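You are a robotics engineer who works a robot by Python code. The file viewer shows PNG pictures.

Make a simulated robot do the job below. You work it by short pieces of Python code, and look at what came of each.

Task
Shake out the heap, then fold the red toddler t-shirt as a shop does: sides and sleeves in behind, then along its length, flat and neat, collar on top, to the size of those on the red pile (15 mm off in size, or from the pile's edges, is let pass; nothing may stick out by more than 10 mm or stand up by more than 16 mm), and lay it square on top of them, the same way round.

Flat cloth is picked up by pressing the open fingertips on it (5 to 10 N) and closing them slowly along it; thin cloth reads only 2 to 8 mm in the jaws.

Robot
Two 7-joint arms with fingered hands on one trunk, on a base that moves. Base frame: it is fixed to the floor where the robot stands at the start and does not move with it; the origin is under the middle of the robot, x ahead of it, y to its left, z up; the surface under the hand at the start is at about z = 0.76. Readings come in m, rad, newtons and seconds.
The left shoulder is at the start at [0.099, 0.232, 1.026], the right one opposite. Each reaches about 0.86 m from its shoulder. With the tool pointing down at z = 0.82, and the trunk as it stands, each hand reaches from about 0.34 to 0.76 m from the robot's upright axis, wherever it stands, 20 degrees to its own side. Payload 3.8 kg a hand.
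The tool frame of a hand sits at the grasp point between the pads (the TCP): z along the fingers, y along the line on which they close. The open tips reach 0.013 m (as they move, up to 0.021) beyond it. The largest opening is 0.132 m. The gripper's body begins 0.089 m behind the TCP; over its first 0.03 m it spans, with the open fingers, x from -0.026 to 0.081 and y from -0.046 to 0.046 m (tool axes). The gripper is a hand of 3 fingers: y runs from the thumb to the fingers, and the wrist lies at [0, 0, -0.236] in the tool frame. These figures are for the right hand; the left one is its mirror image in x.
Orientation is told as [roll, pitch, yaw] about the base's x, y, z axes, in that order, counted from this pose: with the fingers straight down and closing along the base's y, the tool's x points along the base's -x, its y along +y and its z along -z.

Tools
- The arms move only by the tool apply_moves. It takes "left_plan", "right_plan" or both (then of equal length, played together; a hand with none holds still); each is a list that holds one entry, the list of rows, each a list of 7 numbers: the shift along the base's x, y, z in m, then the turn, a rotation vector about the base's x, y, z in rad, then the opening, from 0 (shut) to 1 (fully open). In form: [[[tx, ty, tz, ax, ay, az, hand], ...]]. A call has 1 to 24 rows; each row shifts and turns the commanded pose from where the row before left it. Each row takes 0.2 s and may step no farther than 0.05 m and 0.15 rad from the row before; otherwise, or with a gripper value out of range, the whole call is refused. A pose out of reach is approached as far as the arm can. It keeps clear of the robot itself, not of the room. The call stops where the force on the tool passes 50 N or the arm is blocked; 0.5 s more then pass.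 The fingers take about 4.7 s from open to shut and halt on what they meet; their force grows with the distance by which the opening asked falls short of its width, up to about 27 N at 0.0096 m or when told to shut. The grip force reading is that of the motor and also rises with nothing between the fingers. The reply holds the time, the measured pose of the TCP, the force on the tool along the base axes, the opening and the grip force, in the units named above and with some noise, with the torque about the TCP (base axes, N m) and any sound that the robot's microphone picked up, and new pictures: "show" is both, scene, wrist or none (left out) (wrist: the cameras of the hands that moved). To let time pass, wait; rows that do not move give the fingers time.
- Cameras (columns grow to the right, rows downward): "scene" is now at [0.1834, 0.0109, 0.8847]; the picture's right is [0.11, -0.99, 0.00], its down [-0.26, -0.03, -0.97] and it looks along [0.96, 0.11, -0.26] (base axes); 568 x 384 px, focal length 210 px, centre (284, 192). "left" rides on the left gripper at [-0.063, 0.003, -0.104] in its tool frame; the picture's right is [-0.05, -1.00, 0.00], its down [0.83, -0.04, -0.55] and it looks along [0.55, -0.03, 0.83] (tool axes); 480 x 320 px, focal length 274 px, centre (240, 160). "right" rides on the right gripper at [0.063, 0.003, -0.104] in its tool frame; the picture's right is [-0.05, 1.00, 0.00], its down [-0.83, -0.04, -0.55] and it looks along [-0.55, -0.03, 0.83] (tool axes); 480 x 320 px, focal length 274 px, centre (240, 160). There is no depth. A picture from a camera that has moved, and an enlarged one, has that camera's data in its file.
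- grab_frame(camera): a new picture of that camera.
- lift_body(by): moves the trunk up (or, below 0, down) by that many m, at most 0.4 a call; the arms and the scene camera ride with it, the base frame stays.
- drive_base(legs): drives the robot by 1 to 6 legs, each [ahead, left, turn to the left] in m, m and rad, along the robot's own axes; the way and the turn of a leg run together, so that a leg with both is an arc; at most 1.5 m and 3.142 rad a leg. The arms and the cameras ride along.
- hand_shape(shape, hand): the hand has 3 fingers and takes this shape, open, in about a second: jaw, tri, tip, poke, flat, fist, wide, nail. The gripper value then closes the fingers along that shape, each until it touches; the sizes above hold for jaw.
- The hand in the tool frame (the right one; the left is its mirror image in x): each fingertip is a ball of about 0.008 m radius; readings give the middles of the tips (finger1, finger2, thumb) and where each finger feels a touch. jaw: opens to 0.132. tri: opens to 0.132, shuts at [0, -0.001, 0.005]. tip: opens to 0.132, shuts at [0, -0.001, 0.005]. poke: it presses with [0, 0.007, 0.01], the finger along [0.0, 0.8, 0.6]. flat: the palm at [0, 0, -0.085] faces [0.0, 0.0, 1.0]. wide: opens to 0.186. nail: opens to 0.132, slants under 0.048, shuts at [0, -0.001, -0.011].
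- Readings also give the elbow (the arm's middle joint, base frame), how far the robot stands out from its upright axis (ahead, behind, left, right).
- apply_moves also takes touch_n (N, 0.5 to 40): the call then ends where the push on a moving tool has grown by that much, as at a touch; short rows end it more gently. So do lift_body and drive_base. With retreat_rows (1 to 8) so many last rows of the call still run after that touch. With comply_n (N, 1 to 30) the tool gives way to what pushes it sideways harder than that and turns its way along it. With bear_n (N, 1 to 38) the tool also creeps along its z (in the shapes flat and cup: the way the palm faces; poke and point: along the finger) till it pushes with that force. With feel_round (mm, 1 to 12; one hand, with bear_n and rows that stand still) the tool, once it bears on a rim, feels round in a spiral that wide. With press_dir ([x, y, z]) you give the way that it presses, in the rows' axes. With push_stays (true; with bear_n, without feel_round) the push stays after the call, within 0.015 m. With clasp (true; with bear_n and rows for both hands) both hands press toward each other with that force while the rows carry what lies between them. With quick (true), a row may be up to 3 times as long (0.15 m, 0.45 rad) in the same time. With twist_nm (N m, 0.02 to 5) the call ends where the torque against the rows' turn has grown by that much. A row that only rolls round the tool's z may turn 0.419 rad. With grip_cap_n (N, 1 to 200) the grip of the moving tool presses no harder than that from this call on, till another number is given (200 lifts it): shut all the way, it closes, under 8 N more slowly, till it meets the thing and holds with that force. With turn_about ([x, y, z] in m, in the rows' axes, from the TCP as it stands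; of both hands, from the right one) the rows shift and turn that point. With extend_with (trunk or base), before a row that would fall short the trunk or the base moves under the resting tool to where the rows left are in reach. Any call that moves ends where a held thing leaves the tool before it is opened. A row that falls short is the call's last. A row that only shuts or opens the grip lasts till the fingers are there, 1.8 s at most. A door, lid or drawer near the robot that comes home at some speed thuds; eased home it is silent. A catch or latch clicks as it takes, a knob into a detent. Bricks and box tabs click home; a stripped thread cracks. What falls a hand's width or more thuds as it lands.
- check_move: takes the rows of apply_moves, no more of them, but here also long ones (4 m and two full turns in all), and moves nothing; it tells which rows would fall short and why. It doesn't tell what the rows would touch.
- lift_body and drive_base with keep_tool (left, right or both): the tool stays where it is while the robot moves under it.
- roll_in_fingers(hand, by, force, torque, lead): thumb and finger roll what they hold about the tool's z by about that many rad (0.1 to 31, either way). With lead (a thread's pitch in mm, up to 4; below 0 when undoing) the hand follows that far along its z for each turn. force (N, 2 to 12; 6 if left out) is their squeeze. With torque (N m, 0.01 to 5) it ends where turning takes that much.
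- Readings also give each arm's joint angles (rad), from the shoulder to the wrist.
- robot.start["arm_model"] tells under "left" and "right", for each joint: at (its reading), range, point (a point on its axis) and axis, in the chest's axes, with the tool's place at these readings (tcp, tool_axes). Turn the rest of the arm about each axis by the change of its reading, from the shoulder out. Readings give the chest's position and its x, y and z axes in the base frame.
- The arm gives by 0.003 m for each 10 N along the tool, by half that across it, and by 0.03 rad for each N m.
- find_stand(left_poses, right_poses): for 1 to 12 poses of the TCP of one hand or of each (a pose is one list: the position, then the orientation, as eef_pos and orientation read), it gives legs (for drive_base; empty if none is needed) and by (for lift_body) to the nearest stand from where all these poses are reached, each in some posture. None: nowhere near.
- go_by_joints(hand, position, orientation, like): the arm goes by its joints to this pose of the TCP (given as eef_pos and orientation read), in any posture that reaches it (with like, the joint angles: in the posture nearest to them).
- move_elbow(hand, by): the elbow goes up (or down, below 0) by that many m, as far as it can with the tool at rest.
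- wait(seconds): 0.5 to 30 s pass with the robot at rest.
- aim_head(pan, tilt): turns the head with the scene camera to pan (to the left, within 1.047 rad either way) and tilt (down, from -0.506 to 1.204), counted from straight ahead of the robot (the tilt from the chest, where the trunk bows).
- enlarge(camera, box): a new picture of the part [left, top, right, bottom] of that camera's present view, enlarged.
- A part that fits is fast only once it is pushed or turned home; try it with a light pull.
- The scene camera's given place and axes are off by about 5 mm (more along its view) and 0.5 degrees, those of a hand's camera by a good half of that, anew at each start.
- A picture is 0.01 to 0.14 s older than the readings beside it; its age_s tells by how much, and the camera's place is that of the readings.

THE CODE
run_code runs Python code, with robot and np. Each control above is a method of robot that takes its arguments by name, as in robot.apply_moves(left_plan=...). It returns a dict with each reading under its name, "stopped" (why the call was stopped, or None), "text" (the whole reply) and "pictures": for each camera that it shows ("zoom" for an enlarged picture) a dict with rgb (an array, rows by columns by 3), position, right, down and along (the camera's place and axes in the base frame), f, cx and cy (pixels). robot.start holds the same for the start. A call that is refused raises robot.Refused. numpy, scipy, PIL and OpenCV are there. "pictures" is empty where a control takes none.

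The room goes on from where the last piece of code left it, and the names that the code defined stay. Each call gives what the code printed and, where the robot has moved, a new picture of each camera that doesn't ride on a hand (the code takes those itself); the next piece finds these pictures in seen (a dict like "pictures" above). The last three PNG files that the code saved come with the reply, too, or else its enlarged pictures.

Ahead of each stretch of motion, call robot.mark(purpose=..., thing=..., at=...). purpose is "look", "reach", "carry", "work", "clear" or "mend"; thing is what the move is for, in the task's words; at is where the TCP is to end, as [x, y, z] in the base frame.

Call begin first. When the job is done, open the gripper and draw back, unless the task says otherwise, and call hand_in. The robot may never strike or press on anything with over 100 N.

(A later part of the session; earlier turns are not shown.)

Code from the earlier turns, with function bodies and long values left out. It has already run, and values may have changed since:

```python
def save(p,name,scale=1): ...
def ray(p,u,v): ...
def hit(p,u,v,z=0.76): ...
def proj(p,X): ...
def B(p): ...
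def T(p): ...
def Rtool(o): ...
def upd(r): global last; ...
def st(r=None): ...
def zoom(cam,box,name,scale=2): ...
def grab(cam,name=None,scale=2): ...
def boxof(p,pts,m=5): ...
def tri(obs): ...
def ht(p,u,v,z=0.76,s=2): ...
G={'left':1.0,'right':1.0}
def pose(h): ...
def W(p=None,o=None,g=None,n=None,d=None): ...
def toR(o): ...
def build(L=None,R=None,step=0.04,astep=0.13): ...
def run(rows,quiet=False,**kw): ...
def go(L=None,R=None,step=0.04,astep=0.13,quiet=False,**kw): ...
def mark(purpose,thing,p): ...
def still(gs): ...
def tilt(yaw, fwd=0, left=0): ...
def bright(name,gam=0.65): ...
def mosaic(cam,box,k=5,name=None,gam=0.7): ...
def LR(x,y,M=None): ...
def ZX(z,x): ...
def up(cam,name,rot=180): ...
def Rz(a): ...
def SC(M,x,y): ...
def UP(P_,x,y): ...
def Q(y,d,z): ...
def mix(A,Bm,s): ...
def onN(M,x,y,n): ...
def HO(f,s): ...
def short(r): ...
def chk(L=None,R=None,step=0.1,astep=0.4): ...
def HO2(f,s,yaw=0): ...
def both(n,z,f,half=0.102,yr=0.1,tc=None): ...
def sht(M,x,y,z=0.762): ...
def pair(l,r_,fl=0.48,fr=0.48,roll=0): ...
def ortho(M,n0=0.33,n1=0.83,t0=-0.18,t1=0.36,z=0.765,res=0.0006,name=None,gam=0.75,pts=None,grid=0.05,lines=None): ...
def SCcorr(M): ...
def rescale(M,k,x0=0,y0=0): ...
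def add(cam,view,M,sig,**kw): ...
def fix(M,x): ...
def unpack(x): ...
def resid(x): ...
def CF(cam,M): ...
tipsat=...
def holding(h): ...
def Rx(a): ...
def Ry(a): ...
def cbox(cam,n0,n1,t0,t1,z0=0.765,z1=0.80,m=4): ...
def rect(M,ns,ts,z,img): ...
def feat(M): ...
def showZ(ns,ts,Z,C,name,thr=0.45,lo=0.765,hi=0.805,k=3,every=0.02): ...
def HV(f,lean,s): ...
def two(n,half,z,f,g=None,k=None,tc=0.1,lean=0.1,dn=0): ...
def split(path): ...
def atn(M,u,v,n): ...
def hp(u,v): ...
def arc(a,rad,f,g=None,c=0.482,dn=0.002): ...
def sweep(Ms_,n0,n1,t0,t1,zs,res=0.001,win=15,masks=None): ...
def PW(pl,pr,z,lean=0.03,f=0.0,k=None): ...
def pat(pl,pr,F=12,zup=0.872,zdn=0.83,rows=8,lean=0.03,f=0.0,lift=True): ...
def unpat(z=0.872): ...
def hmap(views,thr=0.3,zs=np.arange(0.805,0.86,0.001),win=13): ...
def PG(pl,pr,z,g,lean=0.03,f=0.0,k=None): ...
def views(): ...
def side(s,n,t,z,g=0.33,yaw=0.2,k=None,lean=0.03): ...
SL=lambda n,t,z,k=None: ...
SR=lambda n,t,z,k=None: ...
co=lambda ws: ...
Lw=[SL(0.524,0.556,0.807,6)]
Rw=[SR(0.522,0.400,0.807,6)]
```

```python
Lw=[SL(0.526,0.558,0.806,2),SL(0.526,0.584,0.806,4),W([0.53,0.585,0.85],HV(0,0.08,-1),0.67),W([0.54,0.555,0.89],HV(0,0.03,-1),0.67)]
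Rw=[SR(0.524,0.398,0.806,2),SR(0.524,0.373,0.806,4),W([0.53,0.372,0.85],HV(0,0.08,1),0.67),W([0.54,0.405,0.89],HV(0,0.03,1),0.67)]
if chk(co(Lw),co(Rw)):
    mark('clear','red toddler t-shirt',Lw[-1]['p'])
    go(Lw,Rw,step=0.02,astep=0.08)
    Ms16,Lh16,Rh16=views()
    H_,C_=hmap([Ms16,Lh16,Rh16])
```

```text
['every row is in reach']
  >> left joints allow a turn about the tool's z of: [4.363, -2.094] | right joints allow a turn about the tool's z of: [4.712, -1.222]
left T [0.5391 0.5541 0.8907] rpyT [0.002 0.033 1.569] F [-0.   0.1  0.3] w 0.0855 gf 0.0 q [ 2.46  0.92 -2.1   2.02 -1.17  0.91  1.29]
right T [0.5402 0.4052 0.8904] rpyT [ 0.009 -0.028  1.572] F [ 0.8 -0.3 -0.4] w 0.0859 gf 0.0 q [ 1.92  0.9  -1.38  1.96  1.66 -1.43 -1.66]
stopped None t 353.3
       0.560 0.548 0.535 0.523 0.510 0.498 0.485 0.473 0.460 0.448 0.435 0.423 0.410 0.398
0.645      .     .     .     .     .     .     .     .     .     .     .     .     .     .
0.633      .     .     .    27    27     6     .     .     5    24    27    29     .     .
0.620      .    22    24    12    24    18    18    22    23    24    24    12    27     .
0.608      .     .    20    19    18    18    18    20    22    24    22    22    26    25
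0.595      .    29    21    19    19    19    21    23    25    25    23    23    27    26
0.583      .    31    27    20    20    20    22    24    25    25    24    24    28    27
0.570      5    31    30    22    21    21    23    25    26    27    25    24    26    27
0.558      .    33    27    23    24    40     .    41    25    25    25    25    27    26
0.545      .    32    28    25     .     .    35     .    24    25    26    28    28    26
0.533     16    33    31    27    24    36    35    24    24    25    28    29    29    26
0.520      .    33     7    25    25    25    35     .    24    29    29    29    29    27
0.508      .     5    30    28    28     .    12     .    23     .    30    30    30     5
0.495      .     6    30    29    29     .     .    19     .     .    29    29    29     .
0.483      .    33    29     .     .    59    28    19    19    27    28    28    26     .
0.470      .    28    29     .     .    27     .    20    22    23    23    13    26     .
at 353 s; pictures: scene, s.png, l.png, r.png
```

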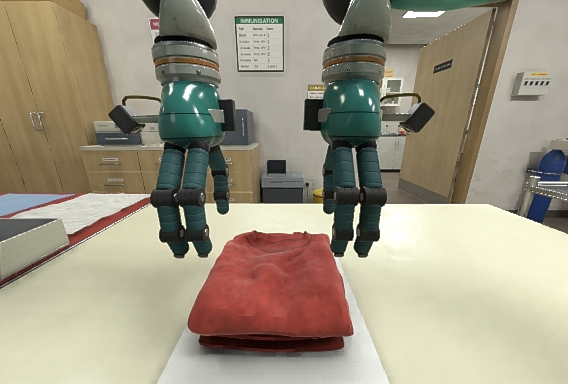

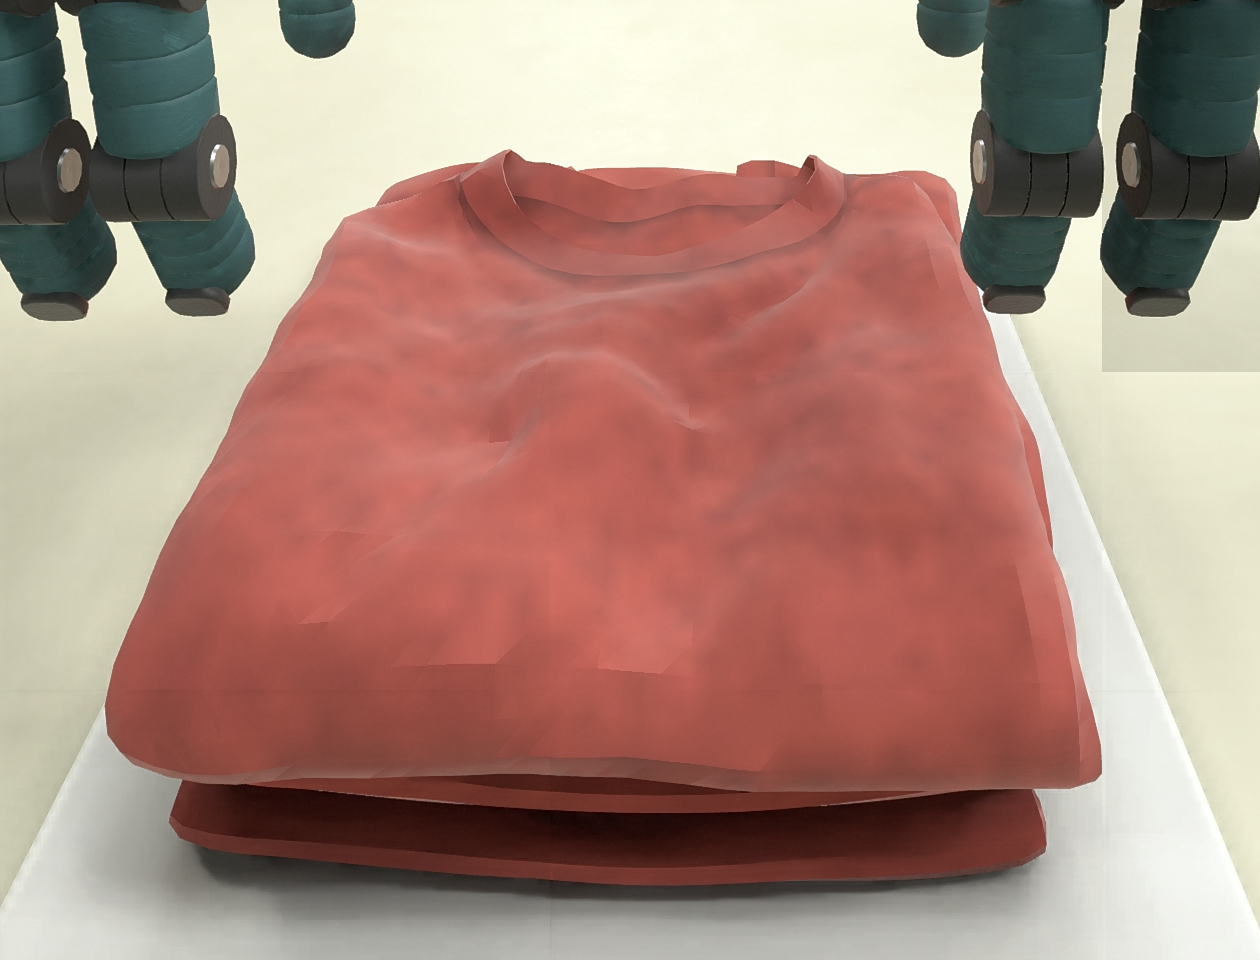

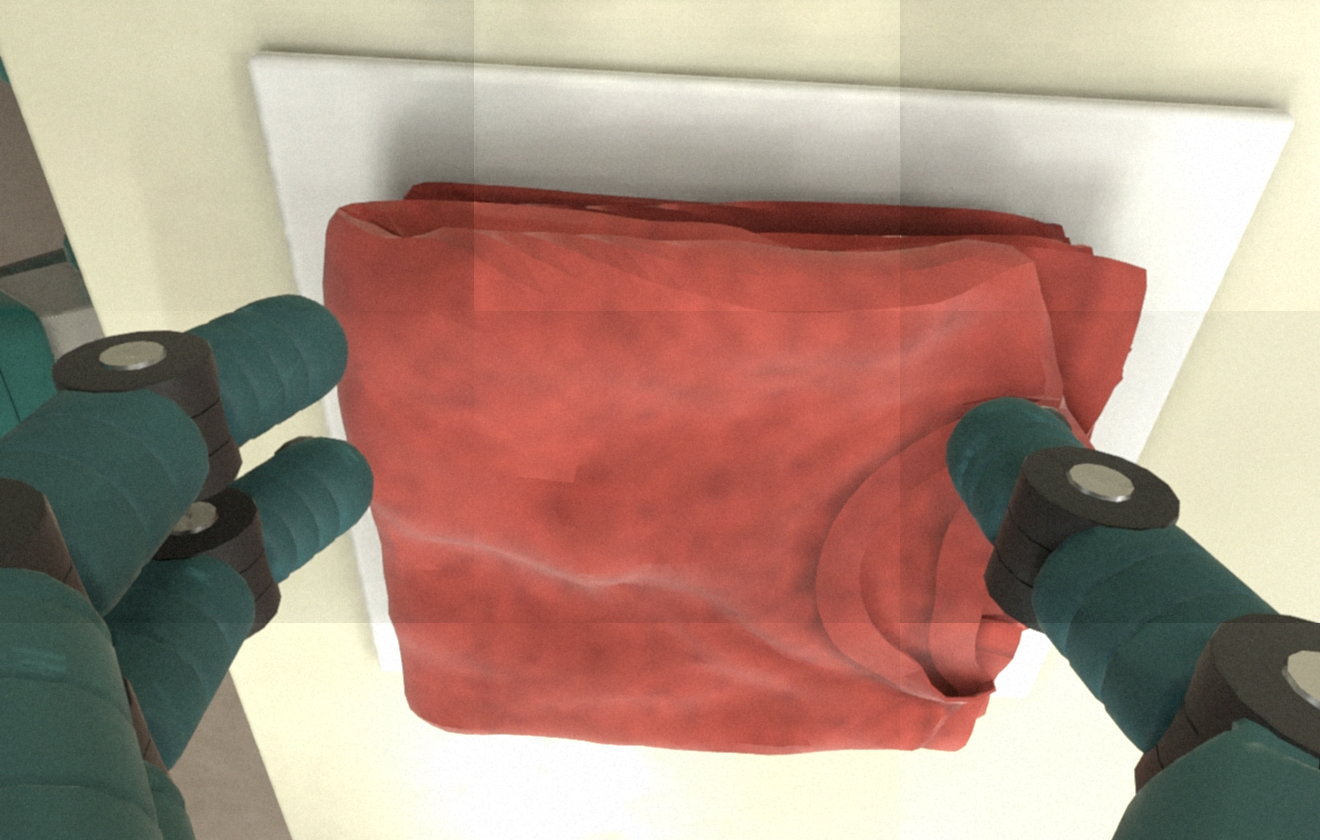

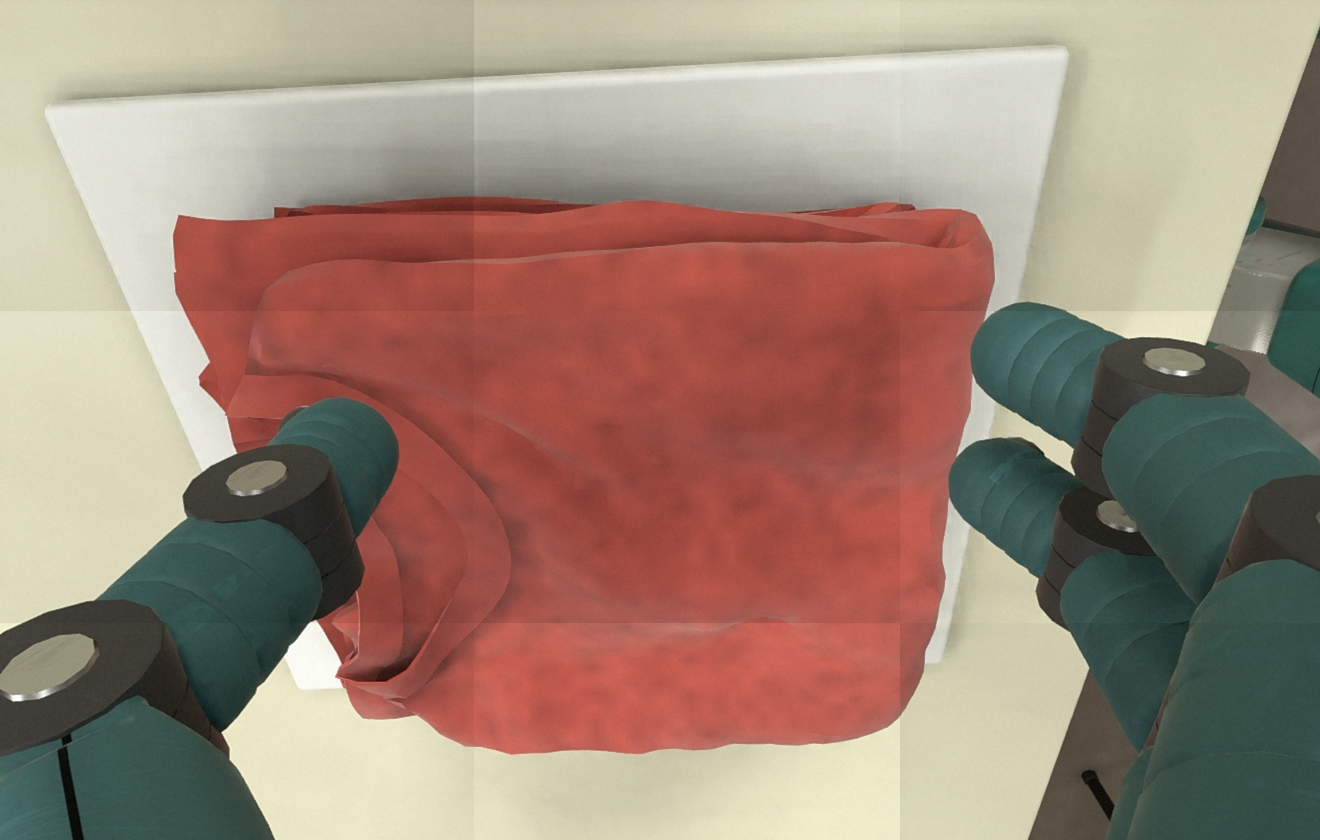

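```python
print('neckL',tri([(Ms16,509,150),(Rh16,336,677)]))
print('neckR',tri([(Ms16,812,155),(Lh16,994,690),(Rh16,226,416)]))
print('hemL',tri([(Lh16,1146,270),(Rh16,366,718)]),'hemR',tri([(Lh16,965,748),(Rh16,179,215)]))
print('foldL',tri([(Ms16,107,720),(Lh16,338,210)]),'foldR',tri([(Ms16,1100,775),(Rh16,972,213)]))
print('hem line',[T(hit(Lh16,u,v,0.812))[:2].round(4) for u,v in[(1128,350),(1095,430)]],[T(hit(Rh16,u,v,0.812))[:2].round(4) for u,v in[(175,280),(208,355)]])
print('shoulders',[T(hit(Lh16,u,v,0.82))[:2].round(4) for u,v in[(1033,265),(1048,330),(1060,390)]],[T(hit(Rh16,u,v,0.82))[:2].round(4) for u,v in[(275,282),(252,340)]])
print('fold line',[T(hit(Lh16,u,v,0.812))[:2].round(4) for u,v in[(324,280),(372,500),(398,630)]],[T(hit(Rh16,u,v,0.812))[:2].round(4) for u,v in[(994,270),(950,470),(945,580)]])
print('pile top hem L',T(hit(Lh16,1090,247,0.795))[:2].round(4),'lower',T(hit(Lh16,1062,225,0.778))[:2].round(4),T(hit(Rh16,275,208,0.776))[:2].round(4),'neckR',T(hit(Rh16,199,383,0.802))[:2].round(4))
print('pile fold',[T(hit(Ms16,u,v,0.793)).round(4) for u,v in[(680,806)]],'lower',[T(hit(Ms16,u,v,0.779)).round(4) for u,v in[(170,823),(1046,845),(700,881)]])
print('L edge',[T(hit(Lh16,u,v,0.803))[:2].round(4) for u,v in[(470,200),(620,216),(720,224),(850,248)]],'R edge',[T(hit(Rh16,u,v,0.805))[:2].round(4) for u,v in[(400,212),(540,213),(640,201),(800,213)]])
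```

```text
neckL (array([0.6422, 0.5202, 0.8272]), array([0.0006, 0.0006]))
neckR (array([0.6434, 0.4314, 0.8259]), array([0.0002, 0.0001, 0.0001]))
hemL (array([0.647 , 0.5571, 0.8117]), array([0., 0.])) hemR (array([0.6466, 0.389 , 0.8138]), array([0.0026, 0.0026]))
foldL (array([0.4676, 0.5624, 0.8135]), array([0.0003, 0.0003])) foldR (array([0.4689, 0.3992, 0.8027]), array([0.0011, 0.0011]))
hem line [array([0.6501, 0.5374]), array([0.6502, 0.5149])] [array([0.6512, 0.4034]), array([0.6506, 0.4222])]
shoulders [array([0.6171, 0.56  ]), array([0.6252, 0.5452]), array([0.6329, 0.5301])] [array([0.6248, 0.402 ]), array([0.6344, 0.4153])]
fold line [array([0.4608, 0.5459]), array([0.4619, 0.4832]), array([0.4621, 0.4333])] [array([0.4657, 0.4104]), array([0.4671, 0.4655]), array([0.4624, 0.5049])]
pile top hem L [0.6416 0.5562] lower [0.6415 0.556 ] [0.6404 0.3987] neckR [0.662  0.4347]
pile fold [array([0.4699, 0.468 , 0.793 ])] lower [array([0.4769, 0.5597, 0.779 ]), array([0.4743, 0.4037, 0.779 ]), array([0.4675, 0.4646, 0.779 ])]
L edge [array([0.4937, 0.5629]), array([0.5277, 0.5609]), array([0.5506, 0.5601]), array([0.5814, 0.5559])] R edge [array([0.5991, 0.3928]), array([0.5678, 0.3946]), array([0.5451, 0.393 ]), array([0.5092, 0.3975])]
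at 353 s; pictures: none, as the robot has not moved
```

```python
pl,pr=(0.5375,0.541),(0.5375,0.422)
Lw,Rw=split([PG(pl,pr,0.85,0.67,f=-0.06),PG(pl,pr,0.8255,0.67,f=-0.06,k=4),PG((pl[0]+0.017,pl[1]-0.002),(pr[0]+0.016,pr[1]-0.002),0.825,0.67,f=-0.06,k=9)])
if chk(co(Lw),co(Rw)):
    mark('work','red toddler t-shirt',[0.554,0.48,0.825])
    go(Lw,Rw,step=0.02)
    for h in('left','right'): print(h,[q.round(4) for q in tipsat(h,0)])
    Ms17=CF('scene',mosaic('scene',[170,205,380,365],6,'s.png',gam=0.8))
    Lh17=CF('left',mosaic('left',[0,0,480,240],3,'l.png',gam=0.9));Rh17=CF('right',mosaic('right',[0,0,480,240],3,'r.png',gam=0.9))
```

```text
['every row is in reach']
  >> left joints allow a turn about the tool's z of: [4.363, -2.094] | right joints allow a turn about the tool's z of: [4.712, -1.222]
left T [0.5547 0.5391 0.8242] rpyT [0.059 0.031 1.571] F [-0.4  0.3  0.3] w 0.0857 gf 0.0 q [ 2.3   0.78 -2.11  1.86 -1.18  0.86  1.24]
right T [0.5534 0.4201 0.8239] rpyT [ 0.054 -0.026  1.571] F [0.4 0.1 0. ] w 0.0859 gf 0.1 q [ 1.81  0.79 -1.44  1.82  1.57 -1.37 -1.72]
stopped None t 356.7
left [array([0.5023, 0.5508, 0.8222]), array([0.5013, 0.5276, 0.8226]), array([0.607 , 0.5387, 0.8166])]
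right [array([0.501 , 0.4082, 0.821 ]), array([0.5017, 0.432 , 0.8219]), array([0.6058, 0.4202, 0.8172])]
at 357 s; pictures: scene, s.png, l.png, r.png
```

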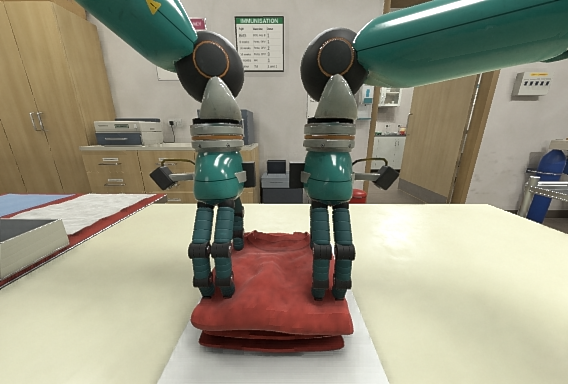

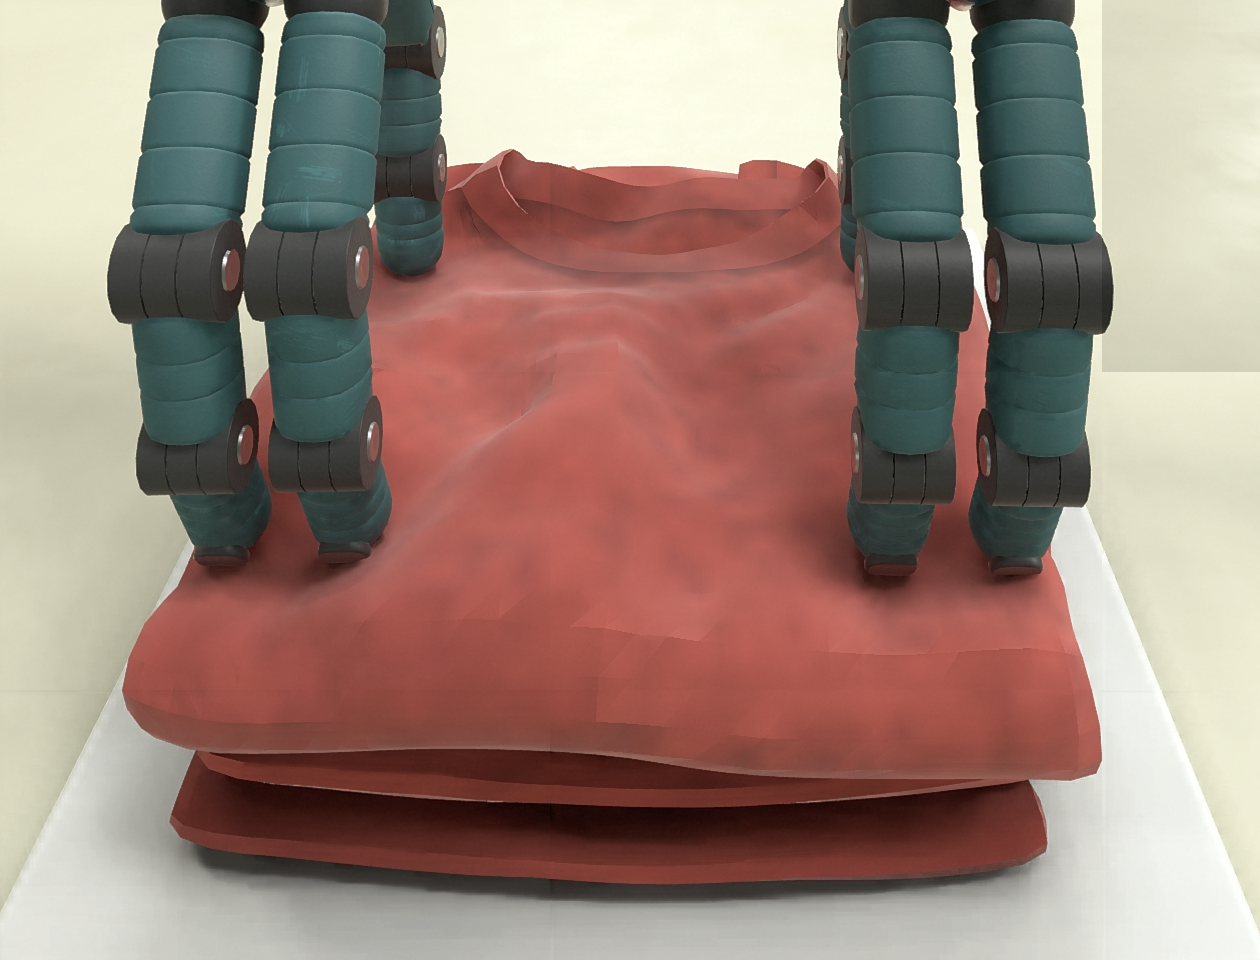

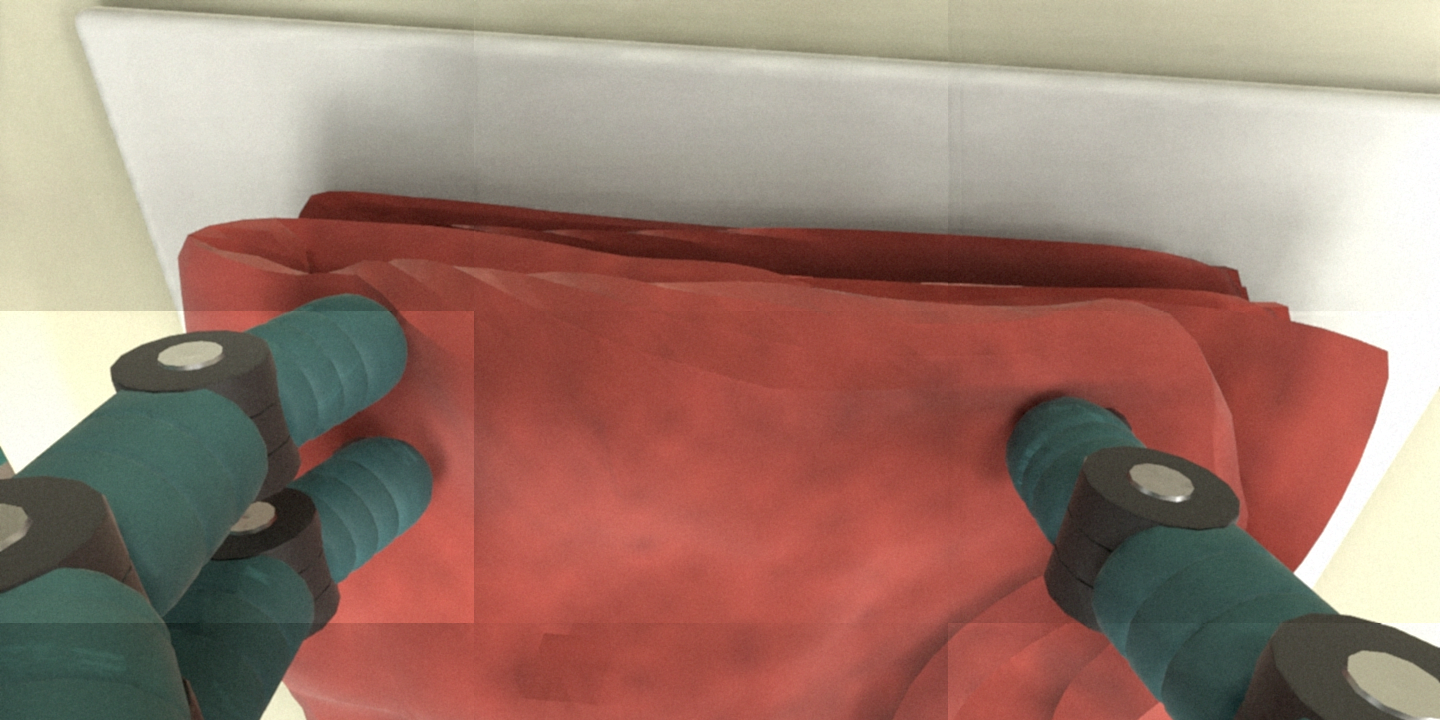

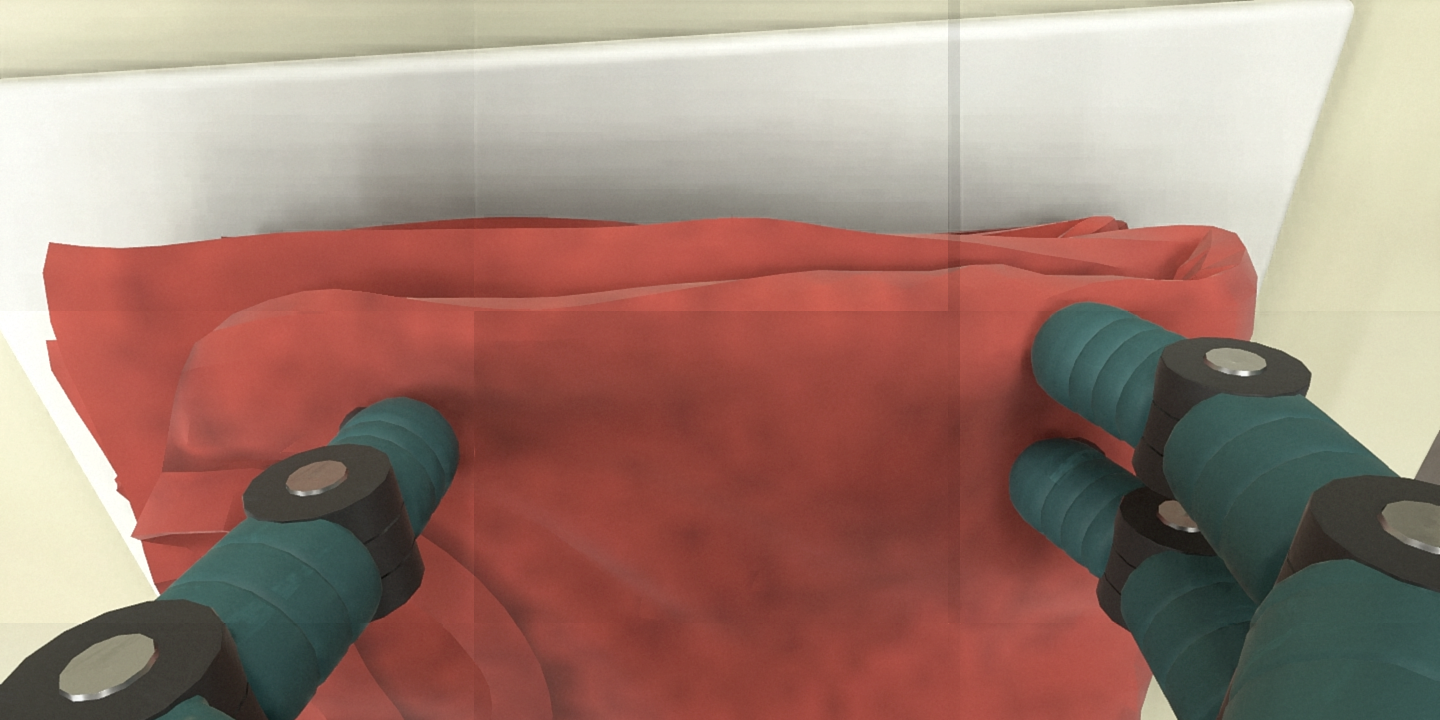

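```python
print('neckR',tri([(Ms17,819,159),(Rh17,132,538)]))
print('hemL',T(hit(Lh17,1387,352,0.81)).round(4),'hemR',T(hit(Rh17,49,243,0.808)).round(4))
print('shoulders',[T(hit(Lh17,u,v,0.818))[:2].round(4) for u,v in[(1185,327),(1230,410),(1243,510)]],[T(hit(Rh17,u,v,0.818))[:2].round(4) for u,v in[(197,345),(170,420)]])
print('foldL',tri([(Ms17,124,692),(Lh17,187,237)]),'foldR',tri([(Ms17,1101,766),(Rh17,1238,233)]))
print('pile top hem L',T(hit(Lh17,1285,306,0.795))[:2].round(4),'lower',T(hit(Lh17,1238,270,0.778))[:2].round(4))
```

```text
neckR (array([0.6451, 0.4287, 0.8235]), array([0.001, 0.001]))
hemL [0.649 0.556 0.81 ] hemR [0.6453 0.3875 0.808 ]
shoulders [array([0.6148, 0.5611]), array([0.6257, 0.549 ]), array([0.6346, 0.5317])] [array([0.6253, 0.3997]), array([0.6339, 0.411 ])]
foldL (array([0.4742, 0.5623, 0.813 ]), array([0., 0.])) foldR (array([0.4714, 0.3982, 0.8024]), array([0.0012, 0.0012]))
pile top hem L [0.6416 0.5562] lower [0.6419 0.5558]
at 357 s; pictures: none, as the robot has not moved
```

```python
nl,nr=0.5565,0.5605
Lw=[W([nl,0.539,0.8235],HV(-0.05,0.03,-1),0.67,n=4),W([nl,0.539,0.814],HV(0.02,0.03,-1),0.67,n=3)]
Rw=[W([nr,0.421,0.8225],HV(-0.04,0.03,1),0.67,n=4),W([nr,0.421,0.814],HV(0.02,0.03,1),0.67,n=3)]
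for i in range(1,6):
    a=i/5
    Lw.append(W([nl+0.009*a,0.539,0.814],HV(0.017,0.03,-1),0.67+0.135*a,n=2))
    Rw.append(W([nr+0.0085*a,0.421,0.814],HV(0.017,0.03,1),0.67+0.128*a,n=2))
if chk(co(Lw),co(Rw)):
    mark('work','red toddler t-shirt',[0.567,0.48,0.814])
    go(Lw,Rw)
    for h in('left','right'): print(h,[q.round(4) for q in tipsat(h,0)])
    Ms18=CF('scene',mosaic('scene',[170,205,380,365],6,'s.png',gam=0.8))
    Lh18=CF('left',mosaic('left',[0,0,480,240],3,'l.png',gam=0.9));Rh18=CF('right',mosaic('right',[0,0,480,240],3,'r.png',gam=0.9))
```

```text
['every row is in reach']
  >> left joints allow a turn about the tool's z of: [4.363, -2.094] | right joints allow a turn about the tool's z of: [4.712, -1.222]
left T [0.5649 0.5391 0.8141] rpyT [-0.016  0.031  1.567] F [0.  0.4 2.6] w 0.1084 gf 5.3 q [ 2.31  0.76 -2.15  1.87 -1.28  0.78  1.33]
right T [0.5688 0.4208 0.8157] rpyT [-0.017 -0.035  1.572] F [0.5 0.2 0.7] w 0.1069 gf 0.0 q [ 1.81  0.79 -1.47  1.82  1.5  -1.33 -1.71]
stopped None t 361.1
left [array([0.5034, 0.5508, 0.8076]), array([0.5017, 0.5276, 0.8087]), array([0.6293, 0.5388, 0.8109])]
right [array([0.5071, 0.4084, 0.8095]), array([0.5066, 0.4334, 0.81  ]), array([0.6334, 0.4209, 0.8126])]
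at 362 s; pictures: scene, s.png, l.png, r.png
```

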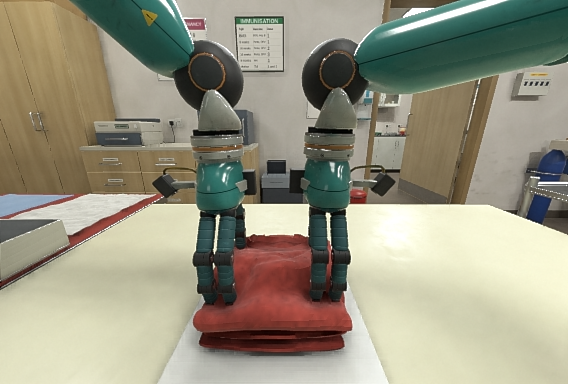

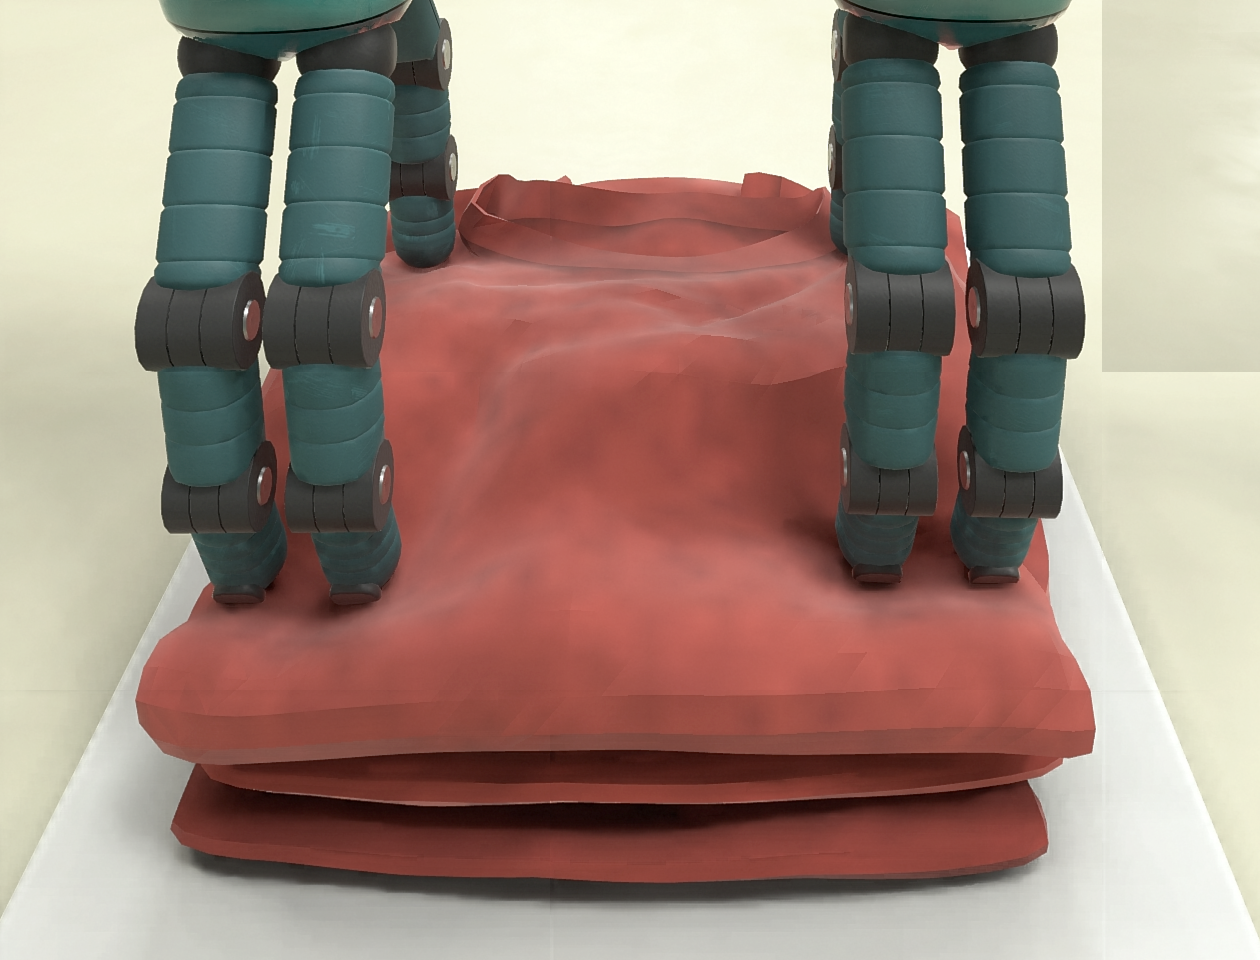

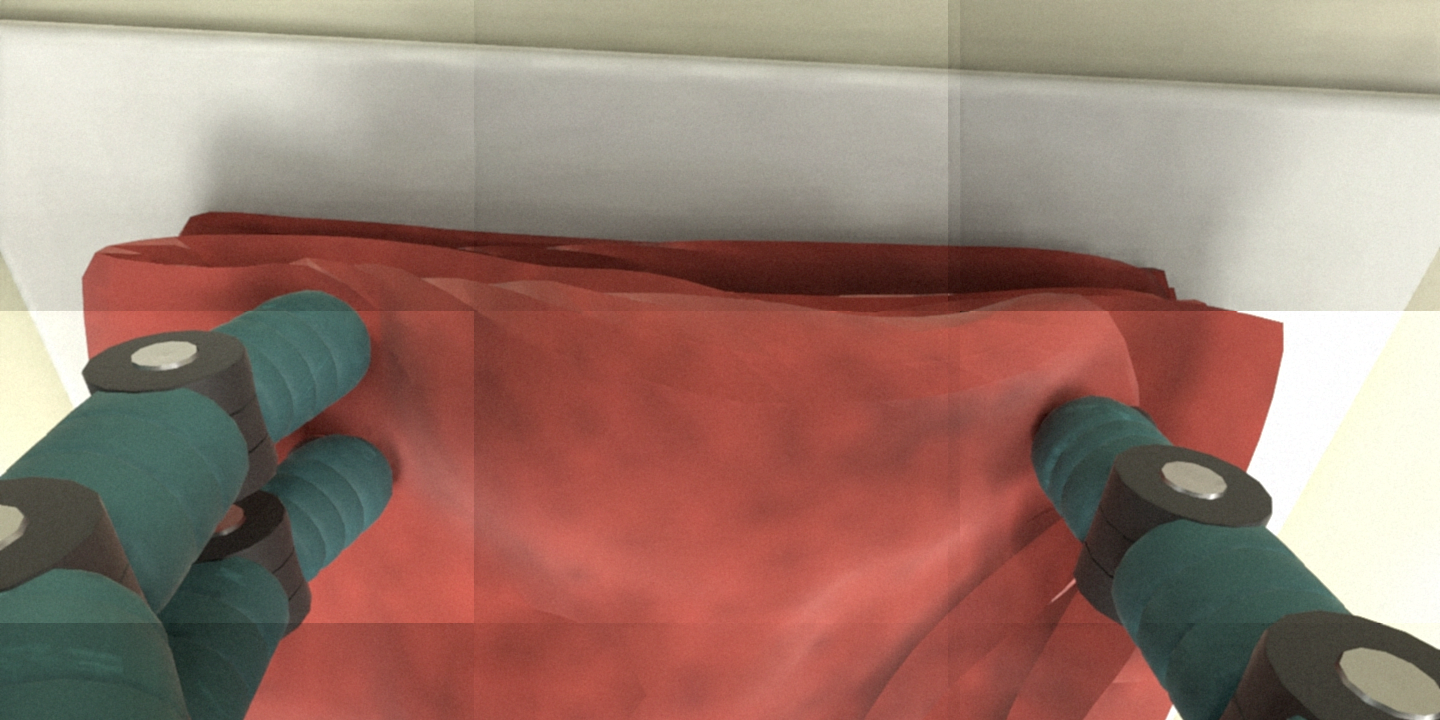

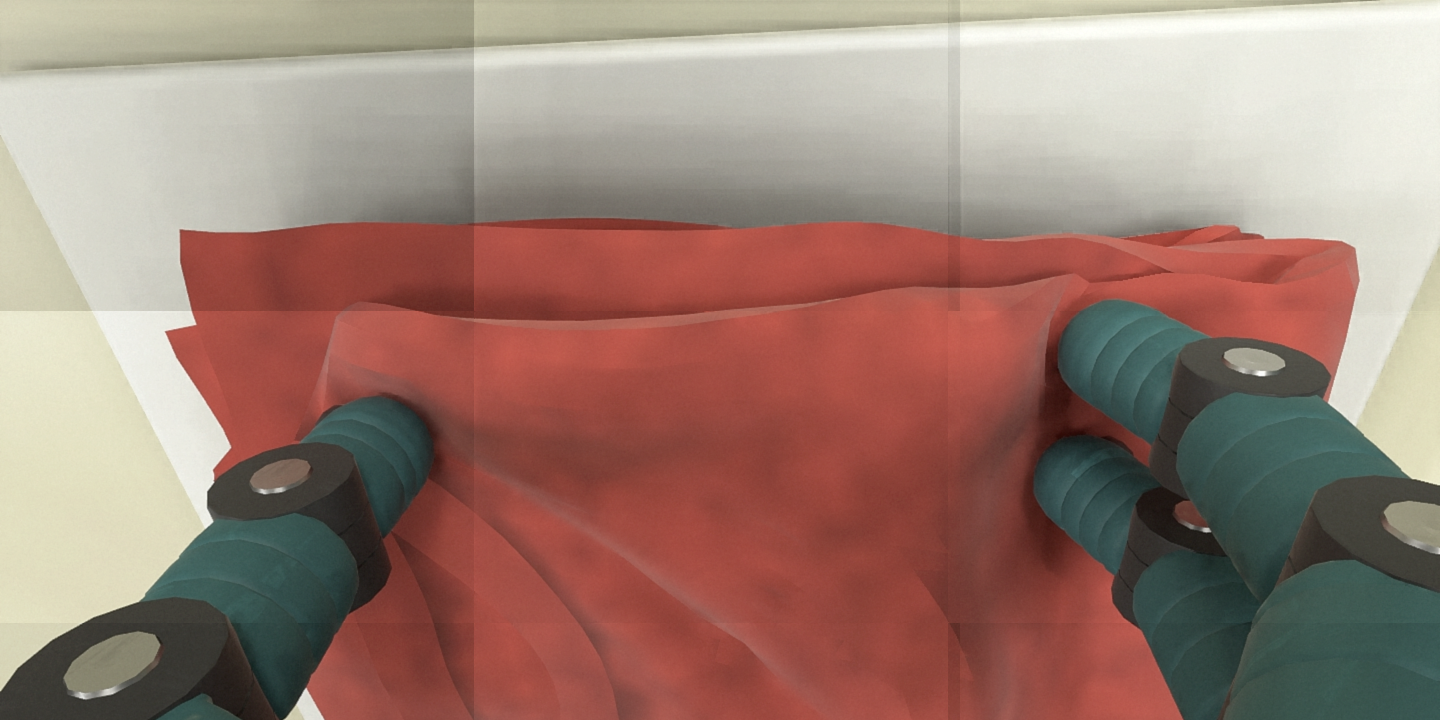

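```python
pL,pR=pose('left')[0],pose('right')[0]
Lw=[W([pL[0],pL[1],0.848],None,G['left'],n=4),W([0.56,0.552,0.89],HV(0,0.03,-1),G['left'])]
Rw=[W([pR[0],pR[1],0.848],None,G['right'],n=4),W([0.56,0.408,0.89],HV(0,0.03,1),G['right'])]
mark('clear','red toddler t-shirt',[0.56,0.48,0.89])
go(Lw,Rw,step=0.02)
Ms19,Lh19,Rh19=views()
H_,C_=hmap([Ms19,Lh19,Rh19])
```

```text
>> left joints allow a turn about the tool's z of: [4.363, -2.094] | right joints allow a turn about the tool's z of: [4.712, -1.222]
left T [0.561  0.5517 0.89  ] rpyT [-0.004  0.032  1.576] F [-0.3  0.1  0.3] w 0.1035 gf 0.0 q [ 2.42  0.9  -2.08  1.93 -1.16  0.94  1.24]
right T [0.5601 0.4072 0.8893] rpyT [-0.003 -0.028  1.572] F [ 0.7  0.2 -0.5] w 0.1046 gf 0.0 q [ 1.9   0.88 -1.37  1.89  1.64 -1.44 -1.72]
stopped None t 363.8
       0.560 0.548 0.535 0.523 0.510 0.498 0.485 0.473 0.460 0.448 0.435 0.423 0.410 0.398
0.645      .     .     .     .     .     .    20    20    19     .     .    24     .     .
0.633      .    17     .     .    23     .    22    21    21    21    21     9    20     .
0.620      .    17    18    18    23    18    18    22    21    21    21    19    20    19
0.608      .    31    18    18    18    18    18    20    21    22    20    19    23     .
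0.595      .     .    24    18    19    19    21    23    23    23    22     .     .     .
0.583      .    27    24    21    21    21    22    23    24    24    24    25     .     .
0.570      5     .    26    23    24    25     .    24    26    26    25    25    42     .
0.558      .    30    27    25    26    29     .    39    25    25    25    26    26    25
0.545      .    31    27    26    28     .    34    33     .    24    26    27    27    26
0.533      .    31     .    25     .    35    36    37     .    25    25    28    28    26
0.520      .     .    23     .     .    36    36    37     .    25    23    26    26    25
0.508      .     .    21    21     .     .     .    30     .     .     .    26    26    22
0.495      .     .    21    21     .    28    29    28    28    29    22    24    25    22
0.483      .    20    20     .     .    28    28    28    29    28    25    25    25     .
0.470      .    22     .     .     .     .     .     .     8     5     .     .     .     .
at 364 s; pictures: scene, s.png, l.png, r.png
```

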